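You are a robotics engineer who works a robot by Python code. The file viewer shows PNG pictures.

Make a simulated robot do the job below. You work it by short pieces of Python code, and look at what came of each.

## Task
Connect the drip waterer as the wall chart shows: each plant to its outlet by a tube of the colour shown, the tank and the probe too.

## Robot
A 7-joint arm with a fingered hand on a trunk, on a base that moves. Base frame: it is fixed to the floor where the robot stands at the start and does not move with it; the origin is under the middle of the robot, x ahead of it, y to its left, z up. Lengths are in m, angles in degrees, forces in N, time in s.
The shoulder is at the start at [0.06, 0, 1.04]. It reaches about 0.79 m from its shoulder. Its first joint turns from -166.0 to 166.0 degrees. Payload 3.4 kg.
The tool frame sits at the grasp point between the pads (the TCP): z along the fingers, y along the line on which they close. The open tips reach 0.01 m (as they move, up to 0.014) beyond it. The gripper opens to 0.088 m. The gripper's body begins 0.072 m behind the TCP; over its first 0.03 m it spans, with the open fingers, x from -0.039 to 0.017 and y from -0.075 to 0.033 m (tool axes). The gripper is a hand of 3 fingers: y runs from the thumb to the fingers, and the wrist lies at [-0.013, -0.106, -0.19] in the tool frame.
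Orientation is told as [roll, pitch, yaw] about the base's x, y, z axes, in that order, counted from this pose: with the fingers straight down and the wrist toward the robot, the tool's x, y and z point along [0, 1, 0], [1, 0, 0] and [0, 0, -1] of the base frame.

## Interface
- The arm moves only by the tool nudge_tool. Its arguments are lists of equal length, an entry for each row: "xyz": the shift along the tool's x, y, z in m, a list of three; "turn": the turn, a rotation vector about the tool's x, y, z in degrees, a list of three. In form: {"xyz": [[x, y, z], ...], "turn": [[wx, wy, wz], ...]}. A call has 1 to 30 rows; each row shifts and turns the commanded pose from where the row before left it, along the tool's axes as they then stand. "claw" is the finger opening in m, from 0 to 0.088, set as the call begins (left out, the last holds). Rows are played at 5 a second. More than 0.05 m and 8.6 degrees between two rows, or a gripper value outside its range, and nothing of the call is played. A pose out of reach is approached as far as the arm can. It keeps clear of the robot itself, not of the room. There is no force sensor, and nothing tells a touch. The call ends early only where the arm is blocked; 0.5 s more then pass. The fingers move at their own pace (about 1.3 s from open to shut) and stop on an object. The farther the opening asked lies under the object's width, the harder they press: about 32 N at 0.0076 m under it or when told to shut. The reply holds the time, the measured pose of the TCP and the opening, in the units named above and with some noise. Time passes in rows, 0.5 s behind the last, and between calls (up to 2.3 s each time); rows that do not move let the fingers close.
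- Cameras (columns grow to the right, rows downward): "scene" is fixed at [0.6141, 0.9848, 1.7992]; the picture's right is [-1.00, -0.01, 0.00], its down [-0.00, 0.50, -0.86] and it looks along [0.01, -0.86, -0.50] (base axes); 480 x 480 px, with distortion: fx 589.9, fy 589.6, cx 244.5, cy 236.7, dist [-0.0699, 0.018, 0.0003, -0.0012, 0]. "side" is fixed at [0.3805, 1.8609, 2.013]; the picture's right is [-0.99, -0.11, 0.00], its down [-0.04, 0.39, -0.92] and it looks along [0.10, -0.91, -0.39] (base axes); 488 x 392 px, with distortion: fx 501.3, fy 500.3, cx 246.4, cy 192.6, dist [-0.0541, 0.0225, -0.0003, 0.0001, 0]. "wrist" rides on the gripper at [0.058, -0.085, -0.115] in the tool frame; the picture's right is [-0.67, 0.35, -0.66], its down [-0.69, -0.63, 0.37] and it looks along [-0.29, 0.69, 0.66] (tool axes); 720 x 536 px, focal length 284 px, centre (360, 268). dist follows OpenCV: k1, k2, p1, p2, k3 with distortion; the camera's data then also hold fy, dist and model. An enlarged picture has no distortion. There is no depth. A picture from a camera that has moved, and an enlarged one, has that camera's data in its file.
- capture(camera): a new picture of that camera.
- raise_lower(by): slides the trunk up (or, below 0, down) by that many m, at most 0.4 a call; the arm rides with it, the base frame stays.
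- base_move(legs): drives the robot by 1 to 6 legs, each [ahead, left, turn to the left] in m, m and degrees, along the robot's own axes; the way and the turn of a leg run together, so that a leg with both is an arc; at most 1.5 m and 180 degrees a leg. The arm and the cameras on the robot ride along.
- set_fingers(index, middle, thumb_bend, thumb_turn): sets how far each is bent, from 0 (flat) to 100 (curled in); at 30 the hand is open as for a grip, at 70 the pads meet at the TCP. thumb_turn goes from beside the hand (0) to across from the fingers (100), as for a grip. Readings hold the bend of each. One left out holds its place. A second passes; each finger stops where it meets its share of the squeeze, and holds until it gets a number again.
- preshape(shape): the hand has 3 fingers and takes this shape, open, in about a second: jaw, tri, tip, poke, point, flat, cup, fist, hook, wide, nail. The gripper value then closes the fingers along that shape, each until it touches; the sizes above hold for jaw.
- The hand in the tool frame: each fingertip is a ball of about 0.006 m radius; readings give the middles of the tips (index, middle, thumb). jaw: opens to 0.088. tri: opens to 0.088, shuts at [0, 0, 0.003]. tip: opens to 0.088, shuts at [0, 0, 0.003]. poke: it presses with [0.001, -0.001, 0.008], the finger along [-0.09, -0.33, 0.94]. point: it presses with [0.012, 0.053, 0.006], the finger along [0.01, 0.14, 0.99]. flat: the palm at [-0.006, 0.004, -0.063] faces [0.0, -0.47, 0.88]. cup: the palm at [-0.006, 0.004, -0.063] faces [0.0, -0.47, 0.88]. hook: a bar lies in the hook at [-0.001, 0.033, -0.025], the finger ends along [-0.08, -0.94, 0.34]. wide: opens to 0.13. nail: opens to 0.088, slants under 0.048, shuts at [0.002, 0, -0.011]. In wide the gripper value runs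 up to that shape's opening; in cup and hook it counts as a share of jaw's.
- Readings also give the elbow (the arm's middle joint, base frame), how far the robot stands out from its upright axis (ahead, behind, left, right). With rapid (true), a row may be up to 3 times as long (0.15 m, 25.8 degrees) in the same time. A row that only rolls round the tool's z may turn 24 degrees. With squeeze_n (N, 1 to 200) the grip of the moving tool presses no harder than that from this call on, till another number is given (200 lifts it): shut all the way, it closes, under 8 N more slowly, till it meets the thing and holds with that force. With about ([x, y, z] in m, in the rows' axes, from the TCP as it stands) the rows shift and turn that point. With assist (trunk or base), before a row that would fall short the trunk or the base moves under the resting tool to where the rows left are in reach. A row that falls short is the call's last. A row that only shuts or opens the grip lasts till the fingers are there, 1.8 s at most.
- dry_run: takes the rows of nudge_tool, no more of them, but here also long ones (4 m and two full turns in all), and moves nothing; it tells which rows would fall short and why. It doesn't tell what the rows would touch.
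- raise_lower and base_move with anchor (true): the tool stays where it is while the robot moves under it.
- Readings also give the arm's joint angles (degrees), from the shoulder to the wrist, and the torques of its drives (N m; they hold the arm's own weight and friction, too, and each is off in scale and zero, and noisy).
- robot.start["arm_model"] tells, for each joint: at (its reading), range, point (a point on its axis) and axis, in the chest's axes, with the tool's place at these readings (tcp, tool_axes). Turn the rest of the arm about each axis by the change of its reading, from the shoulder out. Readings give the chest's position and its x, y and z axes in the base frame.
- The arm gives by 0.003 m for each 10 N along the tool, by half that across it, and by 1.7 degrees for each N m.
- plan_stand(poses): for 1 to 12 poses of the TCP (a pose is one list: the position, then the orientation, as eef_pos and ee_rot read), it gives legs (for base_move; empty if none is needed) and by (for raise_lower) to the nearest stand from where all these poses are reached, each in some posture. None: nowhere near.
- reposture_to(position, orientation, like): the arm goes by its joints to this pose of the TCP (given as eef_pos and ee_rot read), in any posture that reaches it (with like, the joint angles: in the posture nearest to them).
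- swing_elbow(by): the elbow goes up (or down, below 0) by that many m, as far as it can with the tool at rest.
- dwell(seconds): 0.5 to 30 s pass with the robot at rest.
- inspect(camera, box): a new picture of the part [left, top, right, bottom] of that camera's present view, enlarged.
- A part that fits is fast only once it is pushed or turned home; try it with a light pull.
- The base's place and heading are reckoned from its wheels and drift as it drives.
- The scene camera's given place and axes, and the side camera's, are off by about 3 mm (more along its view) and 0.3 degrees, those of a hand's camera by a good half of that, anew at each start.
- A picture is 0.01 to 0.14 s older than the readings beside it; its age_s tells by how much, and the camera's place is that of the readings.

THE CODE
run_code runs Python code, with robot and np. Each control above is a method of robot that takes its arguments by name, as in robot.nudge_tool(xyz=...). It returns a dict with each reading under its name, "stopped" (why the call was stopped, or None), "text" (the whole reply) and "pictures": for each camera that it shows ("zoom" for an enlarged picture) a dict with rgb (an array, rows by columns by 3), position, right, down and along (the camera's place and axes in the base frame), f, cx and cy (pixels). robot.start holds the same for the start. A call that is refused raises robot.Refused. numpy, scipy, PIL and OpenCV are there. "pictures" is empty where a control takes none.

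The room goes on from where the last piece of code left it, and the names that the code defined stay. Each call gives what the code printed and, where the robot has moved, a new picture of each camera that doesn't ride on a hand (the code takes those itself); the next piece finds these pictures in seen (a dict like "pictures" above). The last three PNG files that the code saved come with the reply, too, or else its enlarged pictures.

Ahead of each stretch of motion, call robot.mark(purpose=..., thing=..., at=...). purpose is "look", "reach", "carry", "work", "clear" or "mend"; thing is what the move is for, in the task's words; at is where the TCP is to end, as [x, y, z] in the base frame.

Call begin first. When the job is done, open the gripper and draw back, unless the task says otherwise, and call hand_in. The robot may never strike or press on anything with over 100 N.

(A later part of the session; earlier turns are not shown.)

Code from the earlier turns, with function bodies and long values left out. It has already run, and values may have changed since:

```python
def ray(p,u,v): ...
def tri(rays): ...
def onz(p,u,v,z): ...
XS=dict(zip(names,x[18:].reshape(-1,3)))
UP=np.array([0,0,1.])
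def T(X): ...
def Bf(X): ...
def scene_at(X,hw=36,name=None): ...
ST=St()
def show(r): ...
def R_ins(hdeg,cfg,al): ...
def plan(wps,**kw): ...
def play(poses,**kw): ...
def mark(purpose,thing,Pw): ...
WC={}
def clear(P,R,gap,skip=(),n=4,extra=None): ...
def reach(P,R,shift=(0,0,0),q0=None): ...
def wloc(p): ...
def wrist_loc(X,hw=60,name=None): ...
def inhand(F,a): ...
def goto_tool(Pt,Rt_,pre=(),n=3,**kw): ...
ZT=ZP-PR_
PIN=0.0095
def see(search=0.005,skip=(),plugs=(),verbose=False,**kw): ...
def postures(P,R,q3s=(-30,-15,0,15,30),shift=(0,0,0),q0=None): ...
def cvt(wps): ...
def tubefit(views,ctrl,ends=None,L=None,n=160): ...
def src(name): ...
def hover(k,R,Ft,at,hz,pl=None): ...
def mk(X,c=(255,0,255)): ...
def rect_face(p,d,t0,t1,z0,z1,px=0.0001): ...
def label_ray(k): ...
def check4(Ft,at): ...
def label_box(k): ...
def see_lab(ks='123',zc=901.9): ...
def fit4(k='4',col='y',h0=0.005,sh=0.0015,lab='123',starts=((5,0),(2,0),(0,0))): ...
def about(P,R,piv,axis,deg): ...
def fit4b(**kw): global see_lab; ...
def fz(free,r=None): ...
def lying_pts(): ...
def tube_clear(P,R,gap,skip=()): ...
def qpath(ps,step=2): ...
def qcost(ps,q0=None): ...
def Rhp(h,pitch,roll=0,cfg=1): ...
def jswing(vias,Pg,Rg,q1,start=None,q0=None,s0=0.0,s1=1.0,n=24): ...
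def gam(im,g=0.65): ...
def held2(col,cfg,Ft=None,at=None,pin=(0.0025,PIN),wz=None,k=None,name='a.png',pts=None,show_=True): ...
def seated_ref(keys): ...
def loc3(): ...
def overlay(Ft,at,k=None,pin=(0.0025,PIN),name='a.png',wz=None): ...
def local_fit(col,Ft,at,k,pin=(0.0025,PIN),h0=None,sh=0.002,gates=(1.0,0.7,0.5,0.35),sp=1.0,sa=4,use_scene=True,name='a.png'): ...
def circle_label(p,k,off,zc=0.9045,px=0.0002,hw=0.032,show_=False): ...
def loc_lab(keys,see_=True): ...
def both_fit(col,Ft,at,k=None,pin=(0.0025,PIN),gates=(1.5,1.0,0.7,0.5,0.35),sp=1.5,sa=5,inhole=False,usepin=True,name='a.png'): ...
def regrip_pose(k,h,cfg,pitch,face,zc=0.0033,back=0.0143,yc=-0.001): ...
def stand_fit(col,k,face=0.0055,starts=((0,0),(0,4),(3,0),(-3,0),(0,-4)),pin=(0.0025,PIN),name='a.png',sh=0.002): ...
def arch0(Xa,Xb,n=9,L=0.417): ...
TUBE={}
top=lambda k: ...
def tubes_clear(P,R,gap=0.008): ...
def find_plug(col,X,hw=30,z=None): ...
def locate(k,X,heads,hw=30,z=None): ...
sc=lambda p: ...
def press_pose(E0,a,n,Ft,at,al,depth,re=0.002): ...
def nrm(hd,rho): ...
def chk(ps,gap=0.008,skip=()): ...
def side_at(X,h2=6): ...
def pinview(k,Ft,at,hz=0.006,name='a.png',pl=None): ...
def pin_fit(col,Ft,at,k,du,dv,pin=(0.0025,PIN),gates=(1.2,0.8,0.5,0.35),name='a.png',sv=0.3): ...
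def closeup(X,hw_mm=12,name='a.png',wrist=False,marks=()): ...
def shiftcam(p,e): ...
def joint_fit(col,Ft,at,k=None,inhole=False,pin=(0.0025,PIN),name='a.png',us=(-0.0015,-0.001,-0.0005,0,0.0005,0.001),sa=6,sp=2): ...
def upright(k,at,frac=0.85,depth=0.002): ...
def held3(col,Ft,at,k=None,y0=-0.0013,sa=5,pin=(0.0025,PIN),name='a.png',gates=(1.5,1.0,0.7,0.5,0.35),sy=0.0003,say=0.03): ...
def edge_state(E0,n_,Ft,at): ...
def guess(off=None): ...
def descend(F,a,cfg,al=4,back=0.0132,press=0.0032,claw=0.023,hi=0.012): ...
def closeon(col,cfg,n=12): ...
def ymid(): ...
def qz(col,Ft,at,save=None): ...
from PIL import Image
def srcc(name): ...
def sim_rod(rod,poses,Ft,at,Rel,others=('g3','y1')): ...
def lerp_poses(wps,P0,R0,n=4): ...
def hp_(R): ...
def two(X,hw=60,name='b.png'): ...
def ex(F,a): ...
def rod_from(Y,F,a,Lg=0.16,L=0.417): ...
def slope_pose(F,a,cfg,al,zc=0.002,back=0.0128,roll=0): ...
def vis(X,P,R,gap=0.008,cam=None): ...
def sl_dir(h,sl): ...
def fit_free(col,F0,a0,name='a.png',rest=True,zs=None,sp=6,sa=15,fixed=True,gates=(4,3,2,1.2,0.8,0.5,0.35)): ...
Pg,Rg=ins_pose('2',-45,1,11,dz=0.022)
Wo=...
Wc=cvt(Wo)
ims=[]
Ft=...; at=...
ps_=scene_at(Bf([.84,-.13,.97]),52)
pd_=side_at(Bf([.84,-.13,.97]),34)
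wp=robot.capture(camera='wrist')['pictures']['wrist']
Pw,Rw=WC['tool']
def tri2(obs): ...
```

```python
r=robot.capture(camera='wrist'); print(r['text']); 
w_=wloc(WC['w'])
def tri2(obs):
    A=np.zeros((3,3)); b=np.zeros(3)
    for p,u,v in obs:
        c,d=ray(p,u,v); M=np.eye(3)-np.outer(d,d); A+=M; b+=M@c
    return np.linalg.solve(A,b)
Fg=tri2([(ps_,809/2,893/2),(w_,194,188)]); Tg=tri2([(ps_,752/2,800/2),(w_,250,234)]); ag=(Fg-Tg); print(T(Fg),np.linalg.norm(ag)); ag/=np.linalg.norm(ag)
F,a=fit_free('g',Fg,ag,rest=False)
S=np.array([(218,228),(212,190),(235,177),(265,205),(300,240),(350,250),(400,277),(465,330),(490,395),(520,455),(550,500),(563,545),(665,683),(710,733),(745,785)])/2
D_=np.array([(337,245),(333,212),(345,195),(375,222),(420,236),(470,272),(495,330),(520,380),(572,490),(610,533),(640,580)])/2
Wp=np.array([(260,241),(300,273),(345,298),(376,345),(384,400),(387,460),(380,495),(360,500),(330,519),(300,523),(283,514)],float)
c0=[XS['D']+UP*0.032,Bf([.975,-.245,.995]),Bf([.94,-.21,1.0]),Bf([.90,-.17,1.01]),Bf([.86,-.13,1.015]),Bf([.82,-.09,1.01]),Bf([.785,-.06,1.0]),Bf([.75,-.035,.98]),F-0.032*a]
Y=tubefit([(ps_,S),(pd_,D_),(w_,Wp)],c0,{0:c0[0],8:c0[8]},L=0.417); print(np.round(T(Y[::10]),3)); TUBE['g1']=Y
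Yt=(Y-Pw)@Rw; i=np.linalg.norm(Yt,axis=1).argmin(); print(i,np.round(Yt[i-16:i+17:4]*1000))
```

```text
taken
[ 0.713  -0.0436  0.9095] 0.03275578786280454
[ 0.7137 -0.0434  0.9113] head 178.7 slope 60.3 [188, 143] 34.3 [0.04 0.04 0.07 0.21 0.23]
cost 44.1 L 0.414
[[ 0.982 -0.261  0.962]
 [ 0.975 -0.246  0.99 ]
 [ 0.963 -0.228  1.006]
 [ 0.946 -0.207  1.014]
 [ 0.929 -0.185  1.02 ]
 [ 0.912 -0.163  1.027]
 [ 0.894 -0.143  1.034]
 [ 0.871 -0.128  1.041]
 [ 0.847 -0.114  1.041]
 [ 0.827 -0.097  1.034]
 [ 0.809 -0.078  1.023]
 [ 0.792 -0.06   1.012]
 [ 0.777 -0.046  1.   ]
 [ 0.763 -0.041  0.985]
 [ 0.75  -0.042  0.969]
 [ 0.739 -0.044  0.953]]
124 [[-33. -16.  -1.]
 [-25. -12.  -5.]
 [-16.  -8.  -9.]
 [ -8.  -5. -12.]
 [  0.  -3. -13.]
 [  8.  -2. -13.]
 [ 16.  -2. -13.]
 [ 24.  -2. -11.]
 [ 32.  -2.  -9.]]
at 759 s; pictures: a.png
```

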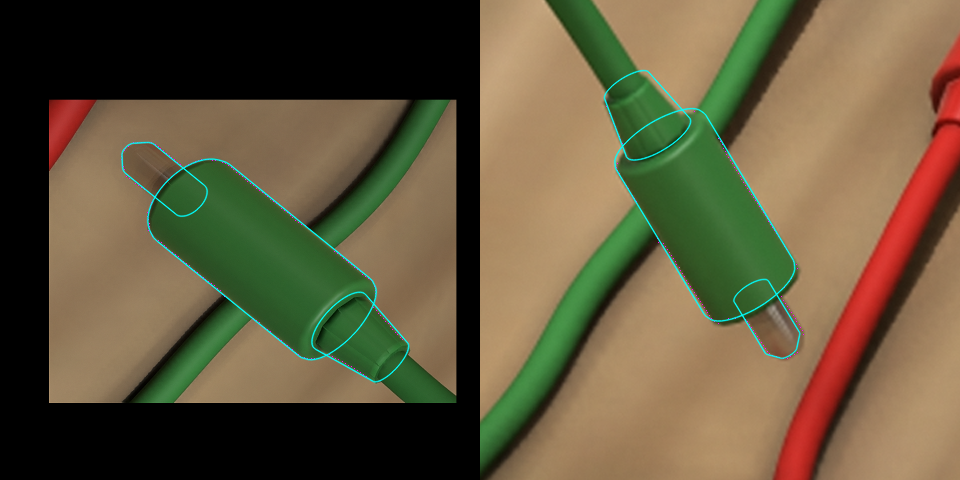

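```python
Pw,Rw=WC['tool']; Xr=Pw+Rw@np.array([0,-0.003,-0.013]); print(T(Xr))
CR=np.array([-0.002,0.004,-0.002])
for h in(-10,-20,-30):
  for pit in(100,110,120):
    R=R_ins(h,1,pit)
    for X in(Xr+Bf([-0.005,0,-0.005]),Bf([.735,-.043,.905])):
        P=X-R@CR; print(h,pit,reach(P,R)[0],[np.round(q).astype(int).tolist() for q in postures(P,R)[:1]],clear(P,R,0.01,n=2),[(a_,b_,float(c_)) for a_,b_,c_ in tubes_clear(P,R)][:1])
print({k:np.round(T(v[np.abs(T(v)[:,1]+0.04).argmin()]),3) for k,v in lying_pts().items()})
```

```text
[ 0.7711 -0.0429  0.9939]
-10 100 0.557 [[23, 54, 15, 44, 25, 95, -90]] [('mtip-pump', 82.8), ('ttip-pump', 83.0)] [('g3', 'flange', 98.3)]
-10 100 0.514 [[27, 49, 15, 68, 25, 79, -100]] [('mtip-table', 13.4), ('mid-table', 18.2)] [('g3', 'wrist', 91.9)]
-10 110 0.585 [] [('mtip-pump', 82.9), ('ttip-pump', 84.0)] [('g3', 'flange', 76.0)]
-10 110 0.544 [[24, 59, 15, 52, 23, 91, -91]] [('mtip-table', 12.4), ('mid-table', 16.9)] [('g3', 'wrist', 59.5)]
-10 120 0.61 [] [('mtip-pump', 83.3), ('ttip-pump', 85.0)] [('g3', 'flange', 51.3)]
-10 120 0.572 [[21, 74, 15, 27, 22, 108, -81]] [('mtip-table', 11.8), ('mid-table', 15.7)] [('g3', 'wrist', 28.1)]
-20 100 0.538 [[25, 47, 15, 56, 27, 85, -85]] [('mtip-pump', 81.6), ('ttip-pump', 84.9)] [('g3', 'flange', 107.8)]
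-20 100 0.495 [[29, 45, 15, 75, 29, 71, -96]] [('mtip-table', 13.4), ('mid-table', 18.2)] [('g3', 'wrist', 109.4)]
-20 110 0.566 [[23, 60, 15, 35, 27, 100, -75]] [('mtip-pump', 81.8), ('ttip-pump', 85.9)] [('g3', 'flange', 86.4)]
-20 110 0.525 [[27, 53, 15, 62, 26, 83, -87]] [('mtip-table', 12.4), ('mid-table', 16.9)] [('g3', 'wrist', 76.6)]
-20 120 0.592 [] [('mtip-pump', 82.3), ('mid-pump', 85.7)] [('g3', 'flange', 63.1)]
-20 120 0.553 [[25, 64, 15, 46, 26, 96, -78]] [('mtip-table', 11.8), ('mid-table', 15.7)] [('g3', 'wrist', 44.4)]
-30 100 0.519 [[27, 41, 15, 65, 29, 76, -80]] [('mtip-pump', 80.6), ('mid-pump', 84.7)] [('g3', 'flange', 118.2)]
-30 100 0.475 [[30, 40, 15, 83, 32, 63, -91]] [('mtip-table', 13.4), ('mid-table', 18.2)] [('g3', 'wrist', 128.3)]
-30 110 0.546 [[26, 51, 15, 51, 29, 88, -72]] [('mtip-pump', 80.8), ('mid-pump', 84.0)] [('g3', 'flange', 97.2)]
-30 110 0.505 [[29, 48, 15, 71, 30, 74, -83]] [('mtip-table', 12.4), ('mid-table', 16.9)] [('g3', 'wrist', 95.9)]
-30 120 0.571 [[23, 65, 15, 29, 31, 103, -62]] [('mtip-pump', 81.3), ('mid-pump', 83.5)] [('g3', 'flange', 76.2)]
-30 120 0.533 [[28, 57, 15, 58, 30, 86, -76]] [('mtip-table', 11.8), ('mid-table', 15.7)] [('g3', 'wrist', 64.1)]
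{'g1a': array([ 0.896, -0.007,  0.894]), 'g2a': array([0.743, 0.144, 0.881]), 'r1a': array([0.721, 0.181, 0.881]), 'r2a': array([0.635, 0.161, 0.881]), 'r3a': array([ 0.521, -0.039,  0.882]), 'ba': array([ 0.544, -0.039,  0.882]), 'ka': array([ 0.647, -0.064,  0.882]), 'g2b': array([ 0.742, -0.037,  0.882]), 'r1b': array([ 0.711, -0.04 ,  0.882]), 'r2b': array([ 0.628, -0.04 ,  0.882]), 'r3b': array([ 0.519, -0.261,  0.882]), 'bb': array([ 0.572, -0.329,  0.882]), 'kb': array([ 0.666, -0.364,  0.882]), 'y2b': array([ 0.997, -0.322,  0.933])}
at 759 s; pictures: none, as the robot has not moved
```

```python
R1=R_ins(-22,1,103); P1=Xr+Bf([-0.010,0,-0.008])-R1@CR; q1=postures(P1,R1)[0]
W=jswing([(0.5,(Pw+P1)/2)],P1,R1,q1,n=10); 
# keep the ring on the tube all the way
W=[(Xr+(Bf([-0.010,0,-0.008]))*s-w[1]@(np.array([0,-0.003,-0.013])*(1-s)+CR*s),w[1],0.2) for w,s in zip(W,np.linspace(0.1,1,10))]
ps=plan(cvt(W)); chk(ps,0.01)
mark('mend','green tube: slide the fingers down the tube to its plug',P1)
r=robot.set_fingers(index=61); ST.last=r; show(r)
r=play(ps); free=np.array(r['joint torques']); guess()
def look3(X=None,hw=70,name='a.png'):
    Pw,Rw=WC['tool']; X=Pw+Rw@np.array([0,0,0.008]) if X is None else X; wz=wrist_loc(X,hw); sz=scene_at(X,16); dz=side_at(X,9); tp=Pw+np.array(ST.last['fingertips'])@Rw.T
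    Image.fromarray(np.hstack([np.asarray(Image.fromarray(np.asarray(gam(q['rgb']))).resize((int(q['rgb'].shape[1]*536/q['rgb'].shape[0]),536))) for q in (wz,sz,dz)])).save(name); return wz,sz,dz
look3(); two(Bf([.82,-.10,.98]),55);
```

```text
qcost (np.float64(8.644700998491437), np.float64(207.52515876658765), np.float64(13.9), 4.535912868401936e-05, [32, 49, 28, 55, 18, 84, -79])
sim (10, [('itip-pump', 70.8), ('mtip-pump', 72.3), ('ttip-pump', 76.5), ('mid-pump', 76.7), ('thumb-pump', 91.6)], [32, 49, 28, 55, 18, 84, -79], 0.0)
tubes {'g3': ('flange', 106.4), 'y2': ('wrist', 155.7), 'y1': ('wrist', 83.2), 'g1': ('itip', -3.7)}
t 760.5 stopped None TCP(dtz) [ 0.7796 -0.0509  0.9855] off cmd mm [-0.2  0.5 -0.5] deg [ 0.3  0.3 -0.1] gap 0.0
  q [21.6, 13.7, 20.7, 109.7, -9.6, 14.0, -80.5] tq [0.15, -7.35, 0.93, -6.84, -0.05, -0.54, 0.05] elbow [ 0.3604 -0.0255  1.289 ] tips [[0.0058, 0.0195, 0.0037], [-0.0084, -0.0063, 0.0015], [-0.0002, 0.0213, -0.007]] [57.0, 74.0, 70.0, 100.0]
t 763.8 stopped None TCP(dtz) [ 0.7596 -0.0476  0.9859] off cmd mm [1.6 1.2 0.3] deg [ 0.   0.1 -0.1] gap 0.0
  q [31.6, 49.5, 27.7, 54.4, 17.9, 84.7, -78.4] tq [-0.02, -11.01, 2.2, -6.59, 0.34, 0.25, 0.14] elbow [ 0.4663 -0.1028  1.1931] tips [[0.0058, 0.0195, 0.0037], [-0.0084, -0.0063, 0.0015], [-0.0002, 0.0213, -0.007]] [58.0, 74.0, 70.0, 100.0]
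loc [] cost 0 tool-reading mm [ 0.3 -0.5 -0.6] tool-cmd [ 1.9  0.8 -0.4] sd [1. 1. 1.] rot [0. 0. 0.]
at 764 s; pictures: scene, side, a.png, b.png
```

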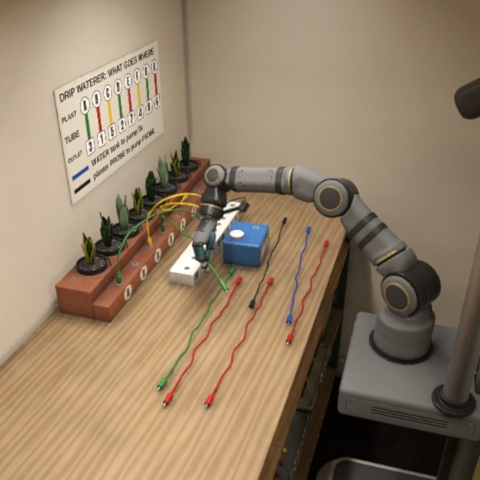

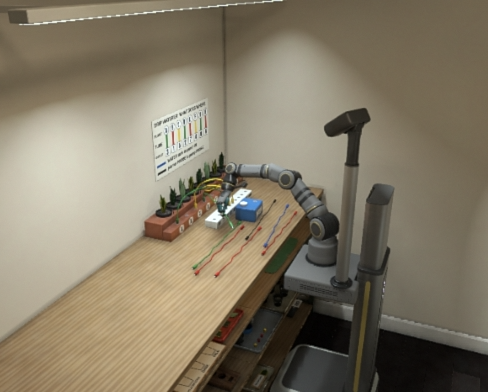

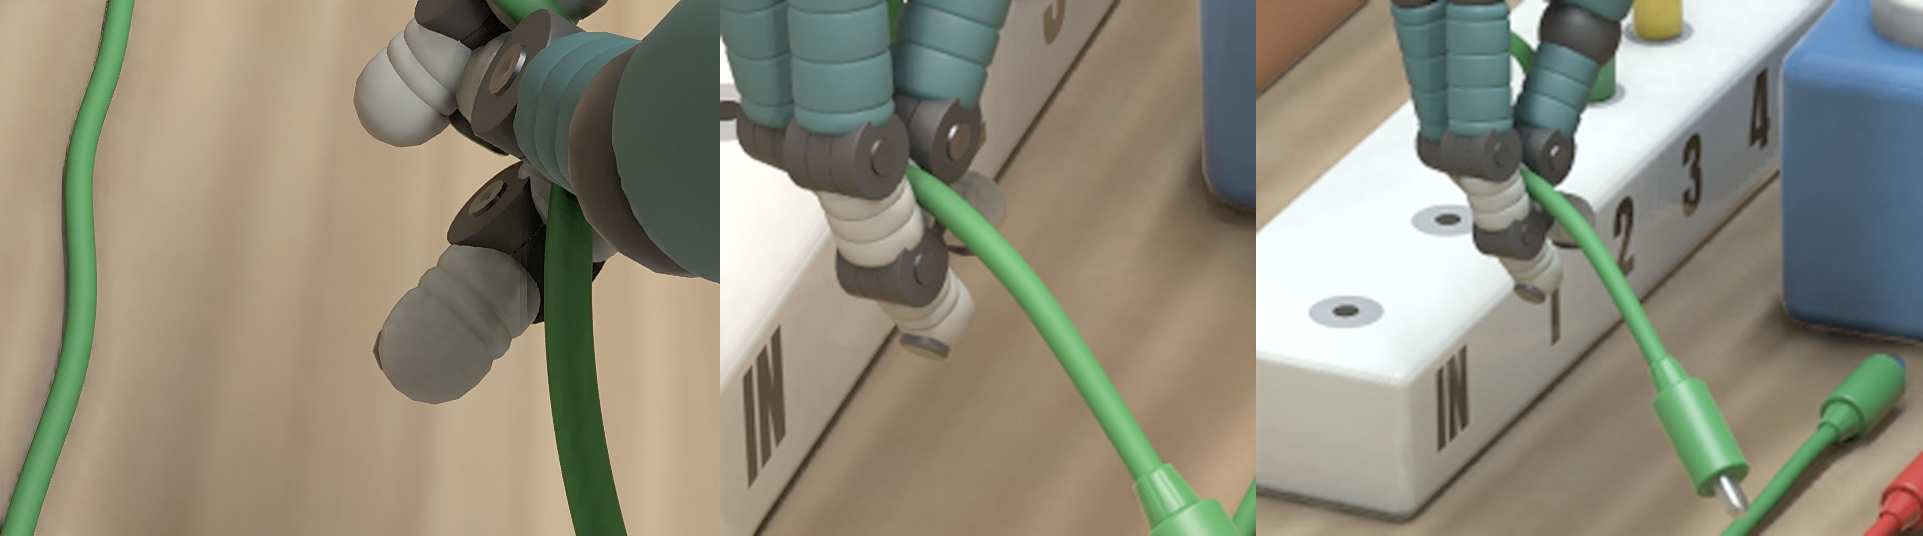

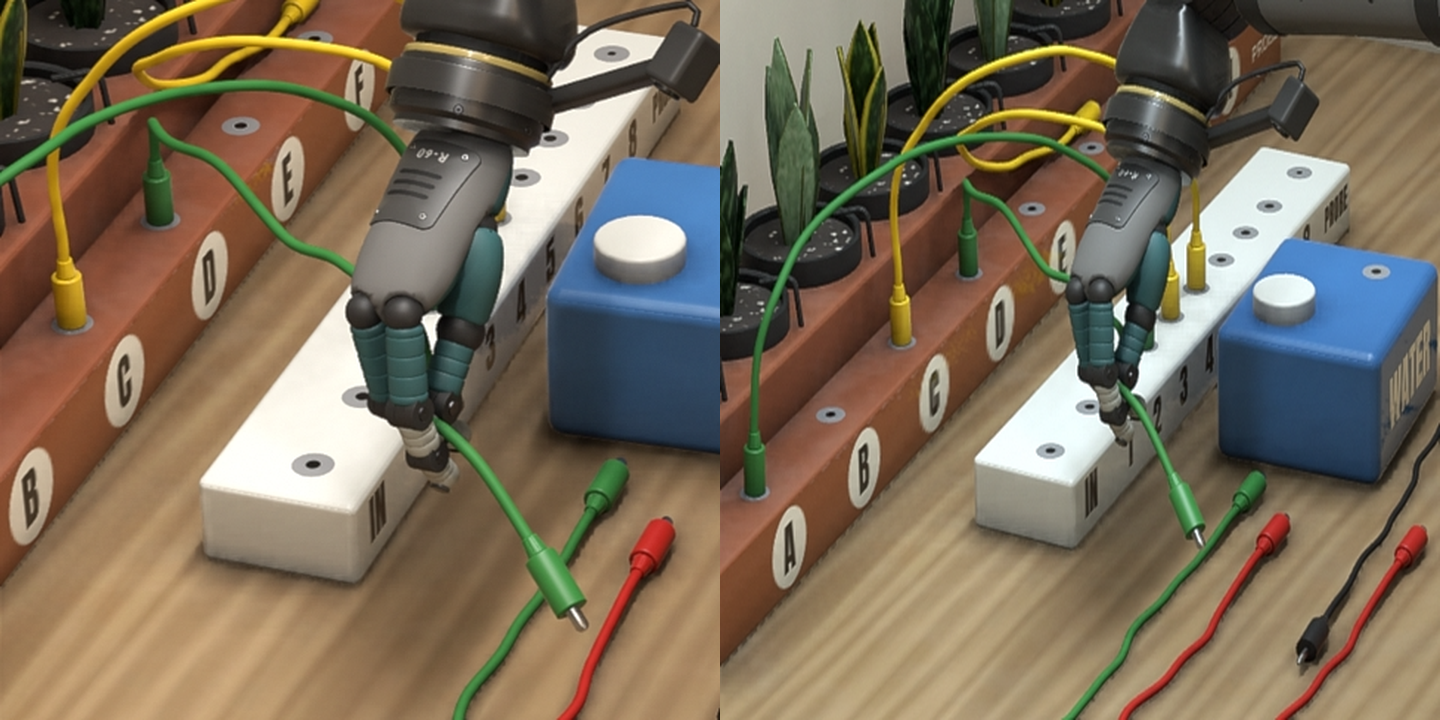

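```python
r=robot.set_fingers(index=57,middle=72,thumb_bend=69); ST.last=r; show(r); guess()
wz,sz,dz=look3(); Image.fromarray(np.asarray(gam(WC['w']['rgb']))).save('b.png')
```

```text
t 764.8 stopped None TCP(dtz) [ 0.7595 -0.0475  0.9859] off cmd mm [1.6 1.3 0.3] deg [ 0.   0.1 -0.1] gap 0.0074
  q [31.6, 49.5, 27.7, 54.4, 17.9, 84.7, -78.4] tq [0.23, -11.26, 2.29, -6.26, 0.37, 0.25, 0.06] elbow [ 0.4663 -0.1028  1.1931] tips [[0.0053, 0.0208, 0.0035], [-0.0092, -0.0006, -0.0011], [-0.0004, -0.0005, -0.0001]] [56.0, 73.0, 74.0, 100.0]
loc ['IN'] cost 0.9 tool-reading mm [-0.3  1.4 -1.1] tool-cmd [ 1.3  2.7 -0.8] sd [0.97 0.44 1.2 ] rot [0.05 0.01 0.04]
at 766 s; pictures: scene, side, a.png, b.png
```

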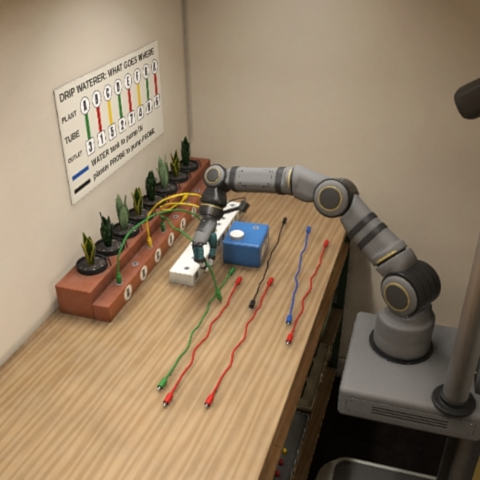

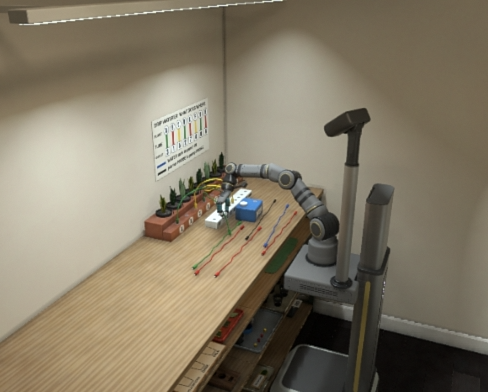

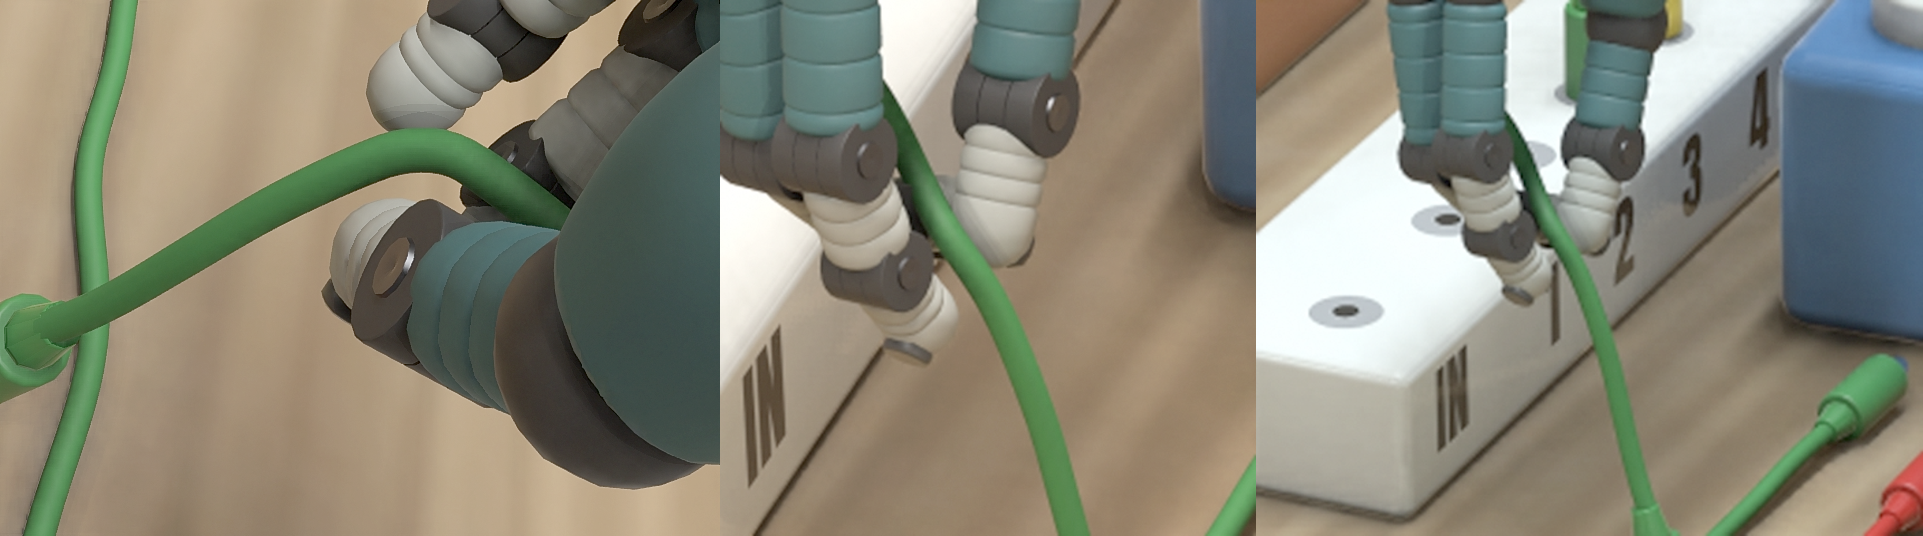

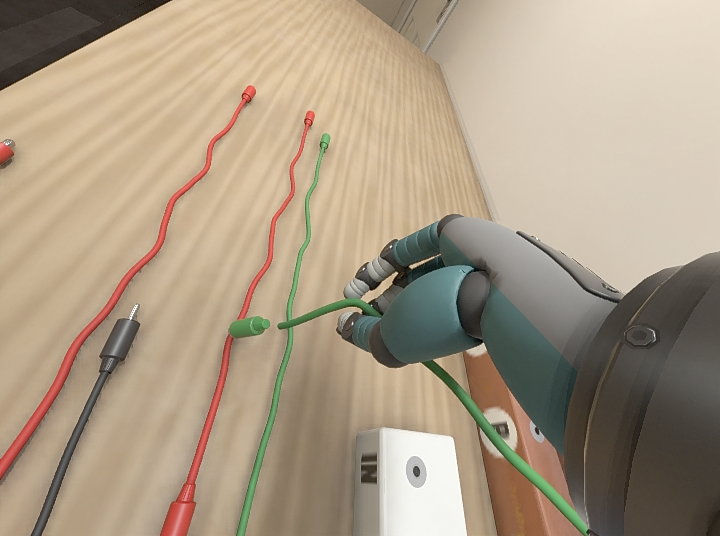

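```python
r=robot.dwell(seconds=0.5); ST.last=r; show(r); guess(); Pw,Rw=WC['tool']
wz,sz,dz=look3(Pw+Rw@np.array([0.01,0,0.03]),hw=130); Image.fromarray(np.asarray(gam(WC['w']['rgb']))).save('c.png'); ps_,pd_=two(Bf([.76,-.05,.95]),28)
```

```text
t 766.6 stopped None TCP(dtz) [ 0.7595 -0.0475  0.9859] off cmd mm [1.6 1.3 0.3] deg [ 0.   0.1 -0.1] gap 0.009
  q [31.6, 49.5, 27.7, 54.4, 17.9, 84.7, -78.4] tq [0.26, -11.42, 2.29, -6.22, 0.34, 0.23, 0.07] elbow [ 0.4663 -0.1028  1.1931] tips [[0.0053, 0.0208, 0.0035], [-0.0092, -0.0006, -0.0011], [0.0002, -0.0019, 0.0005]] [56.0, 73.0, 74.0, 100.0]
loc ['IN'] cost 0.9 tool-reading mm [-0.3  1.4 -1.1] tool-cmd [ 1.2  2.7 -0.8] sd [0.97 0.44 1.2 ] rot [0.05 0.01 0.04]
at 767 s; pictures: scene, side, a.png, c.png, b.png
```

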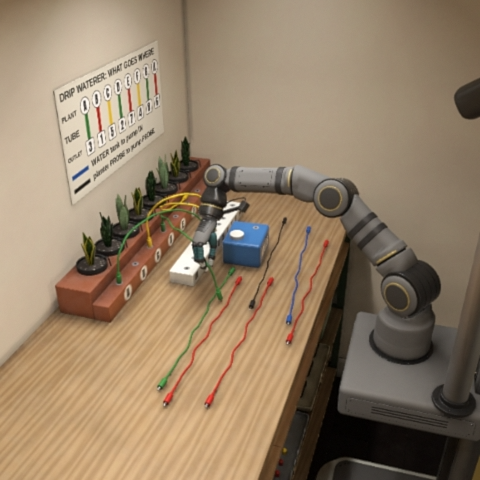

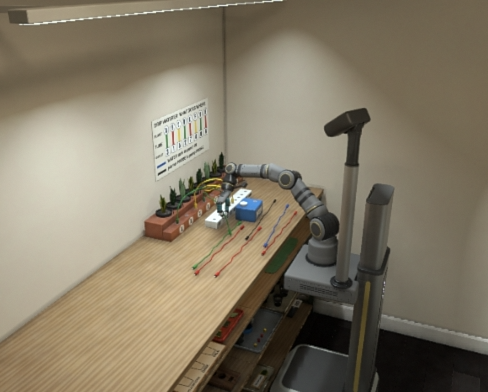

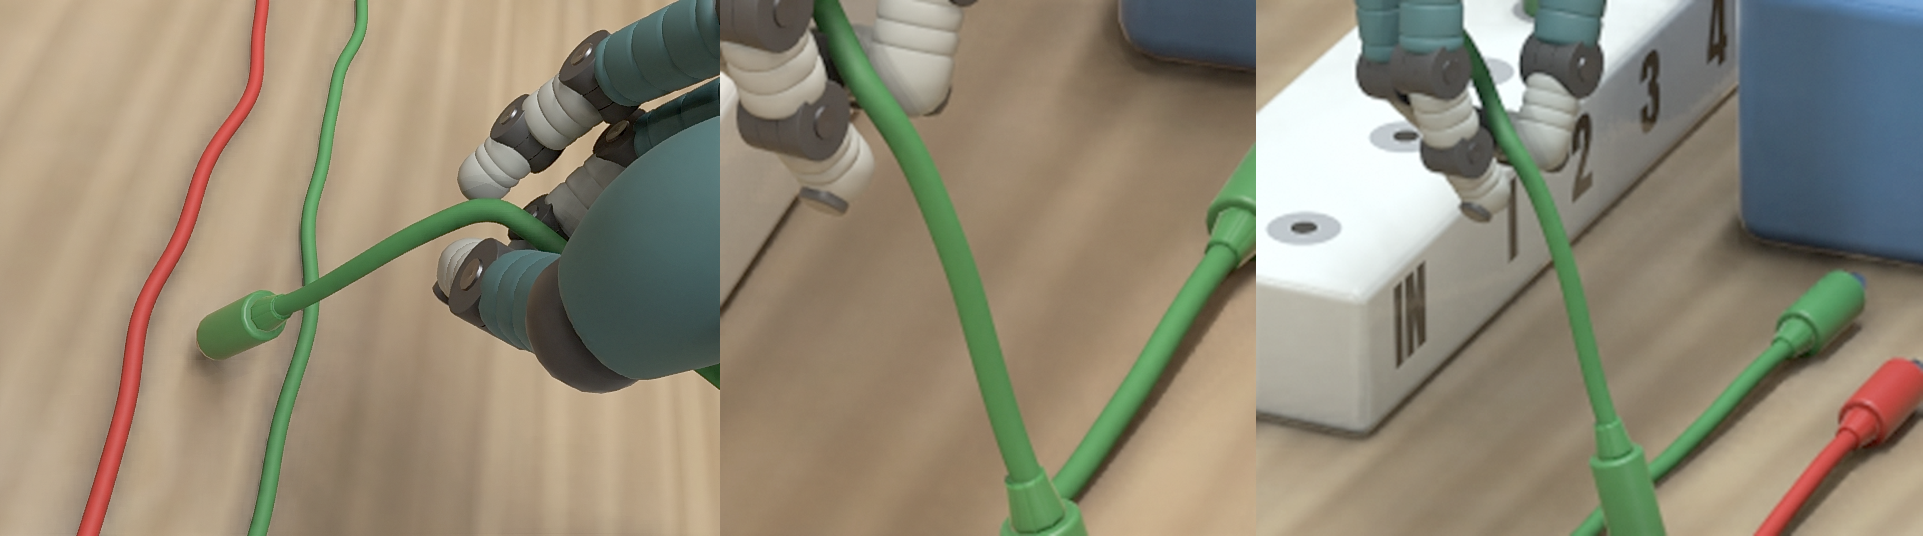

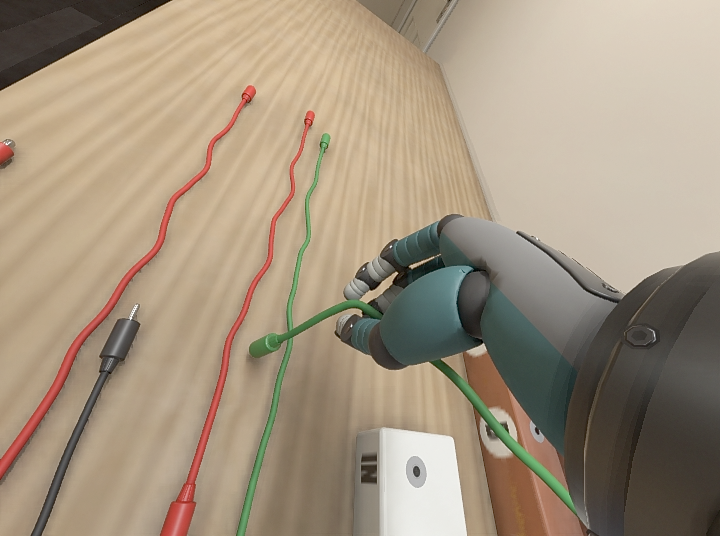

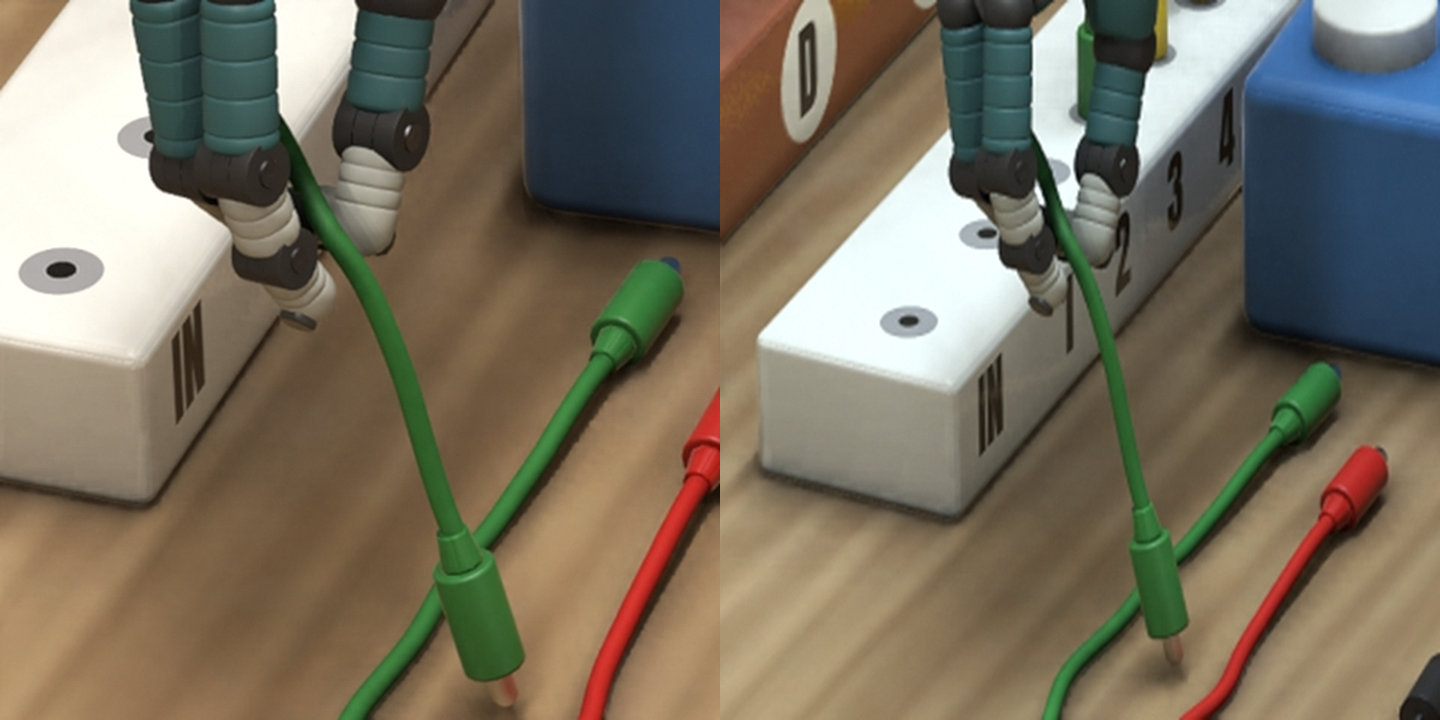

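```python
w_=wloc(WC['w']); s7=720/480
Fg=tri2([(ps_,494/s7,668/s7),(w_,256,350)]); Tg=tri2([(ps_,452/s7,533/s7),(w_,281,338)]); ag=Fg-Tg; print(T(Fg),np.linalg.norm(ag)); ag/=np.linalg.norm(ag)
F,a=fit_free('g',Fg,ag,rest=False); print('pin over table',(F+PIN*a)[2]-ZT)
S=np.array([(284,130),(300,180),(325,225),(355,268),(385,325),(405,385),(425,450),(445,510)])/s7
Wz=np.array([(295,298),(340,268),(390,240),(440,218),(480,208),(515,215),(550,240)],float)
D_=(np.array([(1035,140),(1050,195),(1075,245),(1098,305),(1115,380),(1128,445),(1140,500)])-[720,0])*[488/720,392/720]
c0=[Pw+Rw@np.array(v) for v in([-0.022,0.004,-0.022],[-0.008,0.007,-0.012],[0.004,0.009,0.002],[0.012,0.010,0.022],[0.017,0.010,0.042])]+[F-0.032*a]
Y2=tubefit([(ps_,S),(wz,Wz),(pd_,D_)],c0,{5:c0[5]},n=60); print(np.round((Y2[::4]-Pw)@Rw*1000,1)); print(np.round(inhand(F,a)[0]*1000,1),np.round(inhand(F,a)[1],2))
```

```text
[ 0.728  -0.0387  0.8899] 0.032911109248008004
[ 0.7281 -0.0385  0.8909] head 175.5 slope 74.7 [129, 152] 28.3 [0.04 0.04 0.09 0.26 0.22]
pin over table 0.002824961226463696
cost 4.8 L 0.121
[[-33.8 -14.3 -18. ]
 [-28.3 -10.9 -17.5]
 [-22.   -6.4 -17. ]
 [-15.4  -1.3 -16.1]
 [ -8.9   3.4 -14.4]
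 [ -3.    7.2 -11.4]
 [  2.    9.3  -6.9]
 [  5.7   9.2  -0.7]
 [  8.1   7.9   6.9]
 [  9.5   6.3  15.2]
 [ 10.1   5.2  23.8]
 [ 10.    4.4  32.6]
 [  9.6   3.7  41.5]
 [  9.1   2.7  50.5]
 [  8.7   1.3  59.6]]
[ 9.6 -2.7 98.4] [ 0.03 -0.08  1.  ]
at 767 s; pictures: a.png
```

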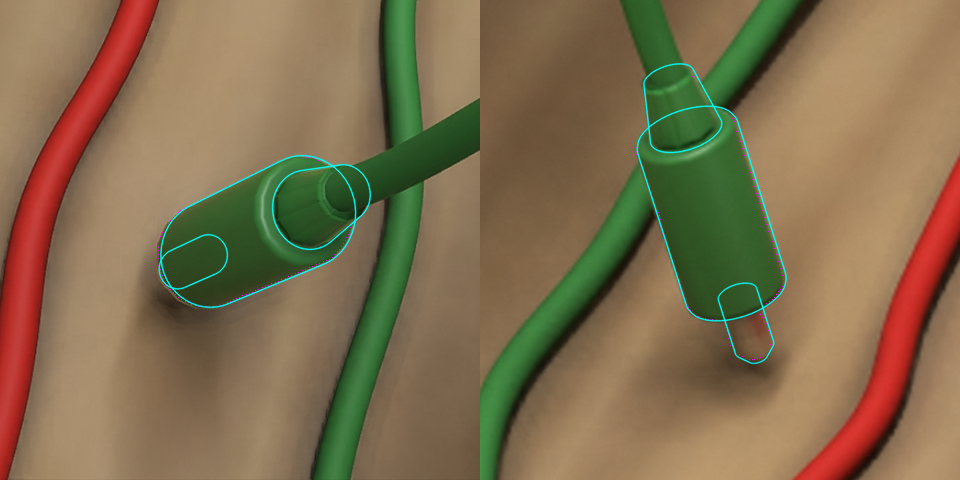

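```python
r=robot.set_fingers(index=58,middle=70,thumb_bend=68); ST.last=r; show(r); guess()
wz,sz,dz=look3()
```

```text
t 767.5 stopped None TCP(dtz) [ 0.7595 -0.0475  0.9859] off cmd mm [1.6 1.3 0.3] deg [ 0.   0.1 -0.1] gap 0.0145
  q [31.6, 49.5, 27.7, 54.4, 17.9, 84.7, -78.4] tq [0.28, -11.49, 2.32, -6.26, 0.39, 0.22, 0.03] elbow [ 0.4663 -0.1028  1.1931] tips [[0.005, 0.0198, 0.004], [-0.0094, 0.006, 0.0025], [-0.0043, -0.008, 0.0029]] [57.0, 70.0, 69.0, 100.0]
loc ['IN'] cost 0.9 tool-reading mm [-0.3  1.4 -1.1] tool-cmd [ 1.2  2.7 -0.8] sd [0.97 0.44 1.2 ] rot [0.05 0.01 0.04]
at 768 s; pictures: scene, side, a.png
```

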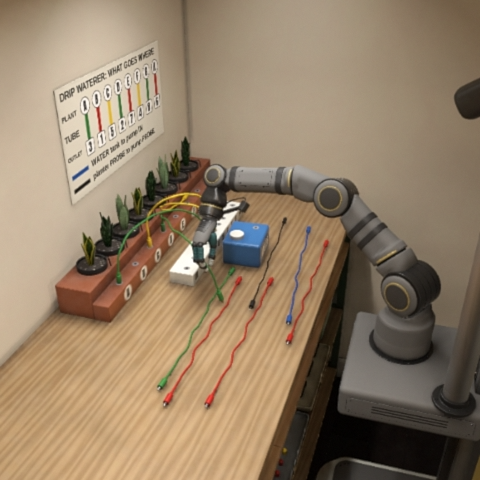

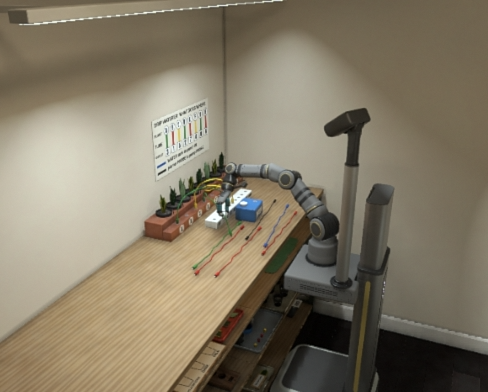

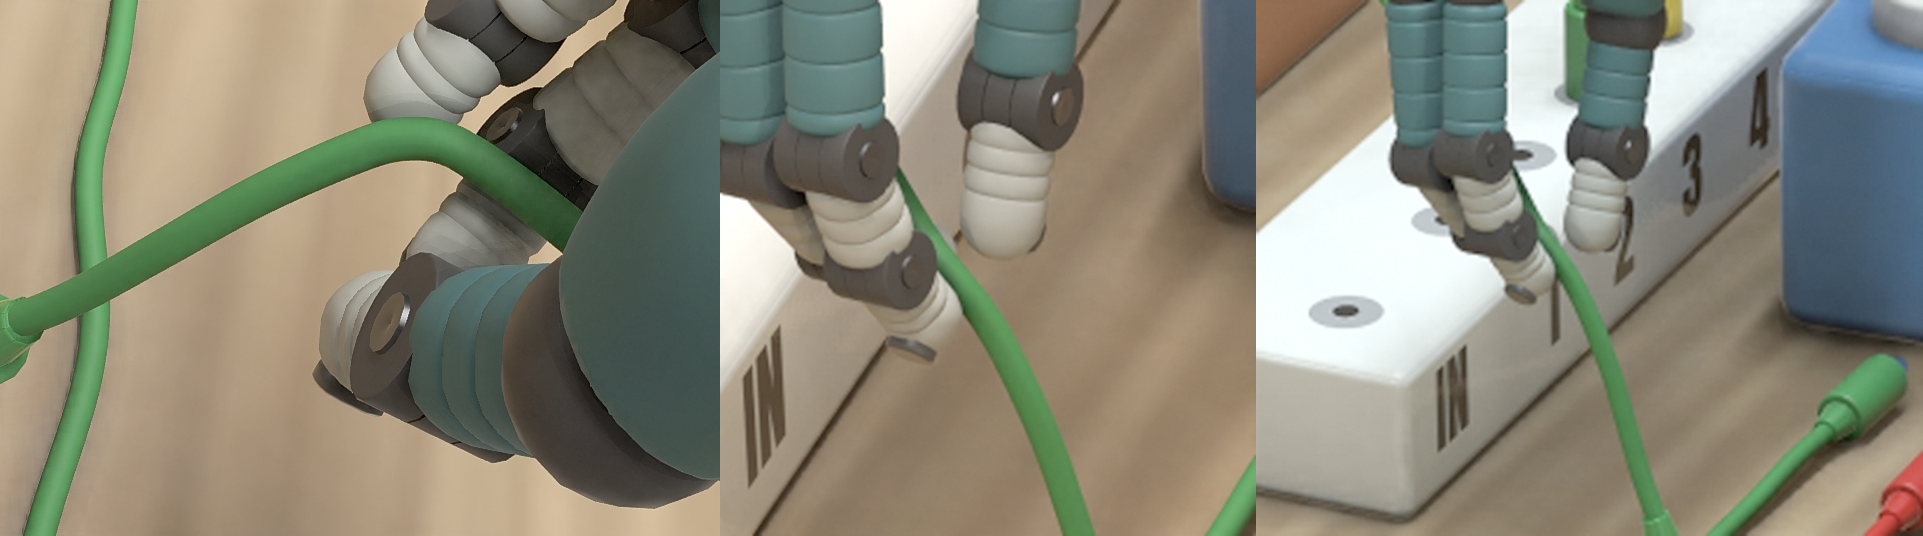

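```python
Pw,Rw=WC['tool']; F,a=fit_free('g',F,a,rest=False); Ft,at=inhand(F,a); print(np.round(Ft*1000,1),np.round(at,2))
P2=Pw+Rw@np.array([0.014,0.003,0.038])
r=goto_tool(P2,Rw,pre=[(Pw+Rw@np.array([0.001,0,0.008]),Rw,1)],n=4); guess()
F,a=fit_free('g',F-UP*0.002,a,rest=False,sp=10,sa=25); Ft,at=inhand(F,a); print(np.round(Ft*1000,1),np.round(at,2)); wz,sz,dz=look3(WC['tool'][0]+Rw[:,2]*0.02,hw=100,name='b.png')
```

```text
[ 0.7249 -0.0378  0.889 ] head -179.7 slope 73.0 [136, 154] 28.6 [0.04 0.04 0.12 0.23 0.21]
[ 12.3  -3.2 100.9] [ 0.05 -0.11  0.99]
t 769.4 stopped None TCP(dtz) [ 0.7391 -0.036   0.952 ] off cmd mm [0.6 1.9 0.3] deg [ 0.   0.1 -0.1] gap 0.0144
  q [34.6, 45.2, 28.5, 68.9, 19.2, 75.8, -82.5] tq [0.26, -11.04, 2.32, -5.58, 0.32, 0.24, 0.0] elbow [ 0.4511 -0.1078  1.2088] tips [[0.005, 0.0198, 0.004], [-0.0094, 0.006, 0.0025], [-0.0043, -0.008, 0.0029]] [57.0, 70.0, 69.0, 100.0]
loc ['IN'] cost 0.8 tool-reading mm [ 0.4  1.6 -1.7] tool-cmd [ 0.9  3.5 -1.4] sd [1.1  0.52 1.06] rot [0.04 0.02 0.03]
[ 0.7226 -0.04    0.8912] head -175.6 slope 54.6 [9, 20] 1.8 [0.17 1.02 0.66 3.41 0.65]
[ 0.1 -9.3 61.1] [ 0.32 -0.26  0.91]
at 769 s; pictures: scene, side, a.png, b.png
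```

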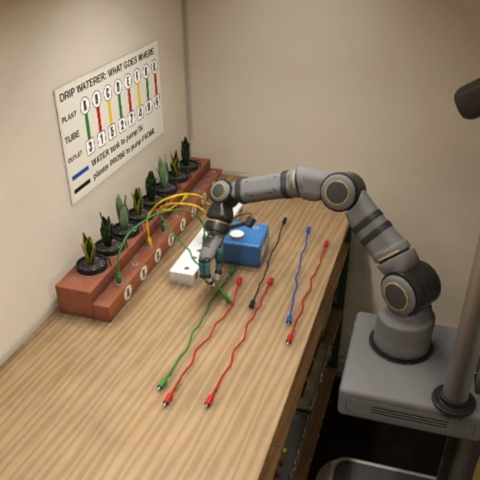

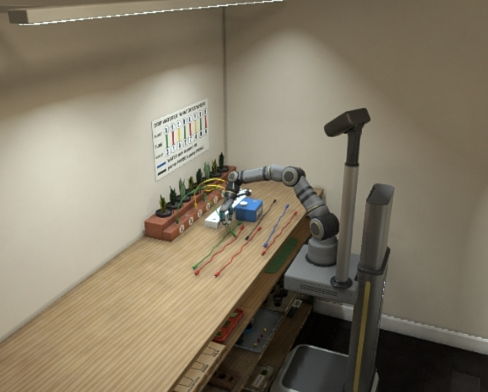

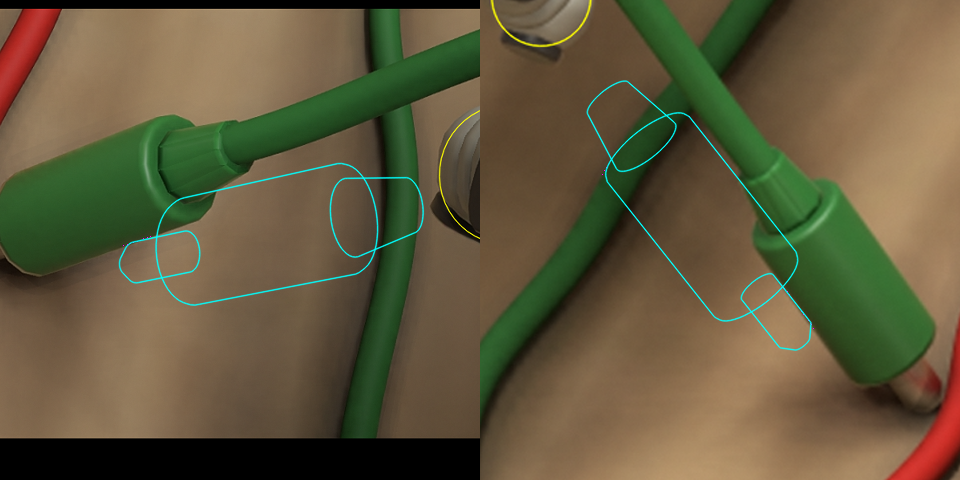

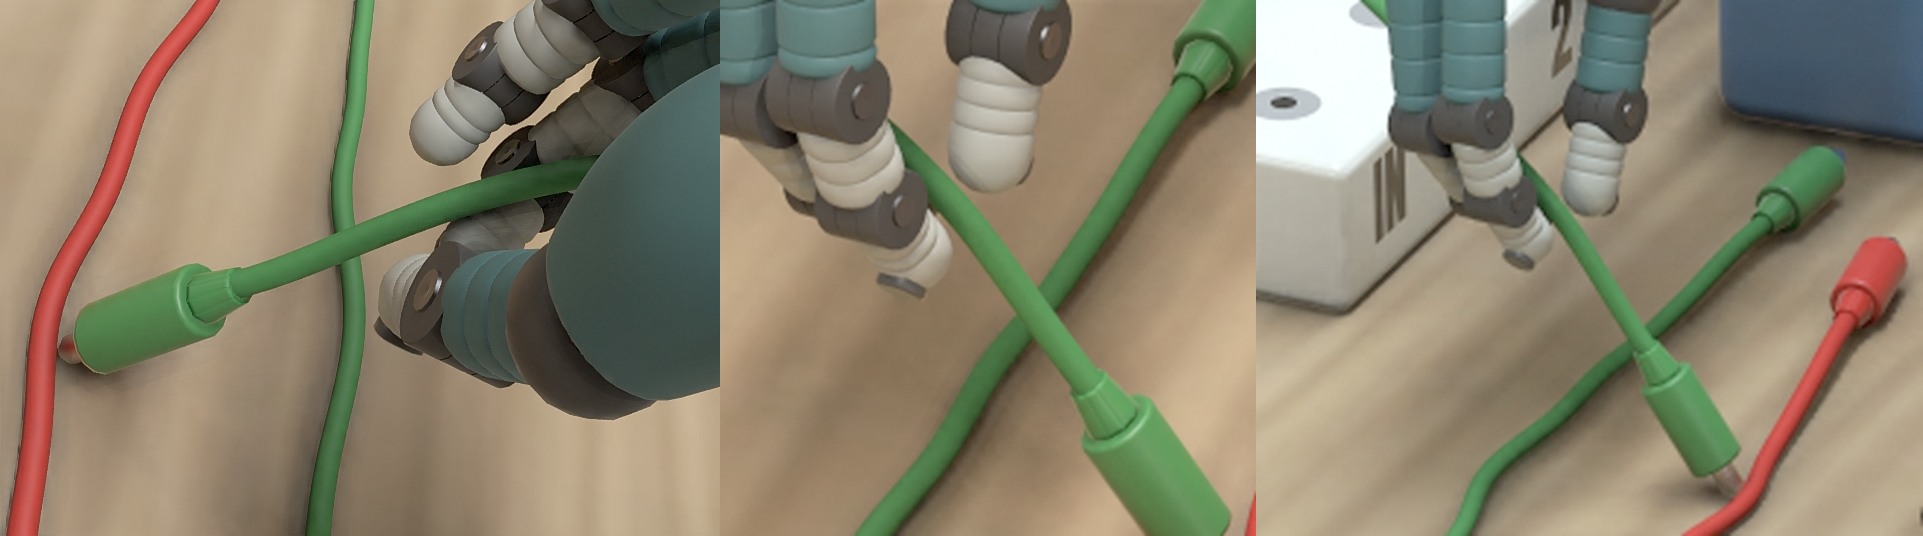

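```python
Pw,Rw=WC['tool']; k1=536/480; k2=536/392
def fromlook(w=None,s=None,d=None):
    o=[]
    if w is not None: o.append((wz,w[0],w[1]))
    if s is not None: o.append((sz,(s[0]-720)/k1,s[1]/k1))
    if d is not None: o.append((dz,(d[0]-1256)/k2,d[1]/k2))
    return tri2(o)
Tg=fromlook((240,283),(1088,385),(1650,352)); Fg=fromlook((92,340),None,(1715,460)); ag=Fg-Tg; print(np.linalg.norm(ag)); ag/=np.linalg.norm(ag)
wz0,sz0,dz0=wz,sz,dz
F,a=fit_free('g',Tg+0.032*ag,ag,rest=False); Ft,at=inhand(F,a); print('pin over table',(F+PIN*a)[2]-ZT,np.round(Ft*1000,1),np.round(at,2))
Wz=np.array([(250,280),(300,260),(360,236),(420,213),(480,193),(540,178),(585,172)],float)
S=(np.array([(895,135),(925,170),(960,213),(1000,268),(1040,320),(1080,375)])-[720,0])/k1
D_=(np.array([(1522,165),(1550,198),(1580,243),(1612,293),(1642,340)])-[1256,0])/k2
c0=[Pw+Rw@np.array(v) for v in([-0.015,0.007,-0.018],[-0.007,0.007,-0.010],[0.0,0.007,0.0],[0.005,0.004,0.014],[0.010,0.0,0.026])]+[F-0.032*a]
Y2=tubefit([(sz0,S),(wz0,Wz),(dz0,D_)],c0,{5:c0[5]},n=60); print(np.round((Y2[::5]-Pw)@Rw*1000,1))
```

```text
0.03171688720658155
[ 0.7044 -0.0384  0.8859] head -167.4 slope 60.1 [168, 180] 27.7 [0.04 0.03 0.06 0.15 0.2 ]
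pin over table -0.0012324811814456993 [ 15.9 -14.6  70.1] [ 0.21 -0.28  0.94]
cost 0.5 L 0.064
[[ -8.   14.1 -18.1]
 [ -5.4  12.5 -13.6]
 [ -3.1  10.8  -8.9]
 [ -1.2   9.1  -4.1]
 [  0.5   7.3   0.7]
 [  1.8   5.6   5.7]
 [  3.    4.   10.8]
 [  4.1   2.4  15.9]
 [  5.3   0.7  20.9]
 [  6.4  -1.   25.9]
 [  7.6  -2.7  31. ]
 [  8.6  -4.3  36. ]]
at 769 s; pictures: a.png
```

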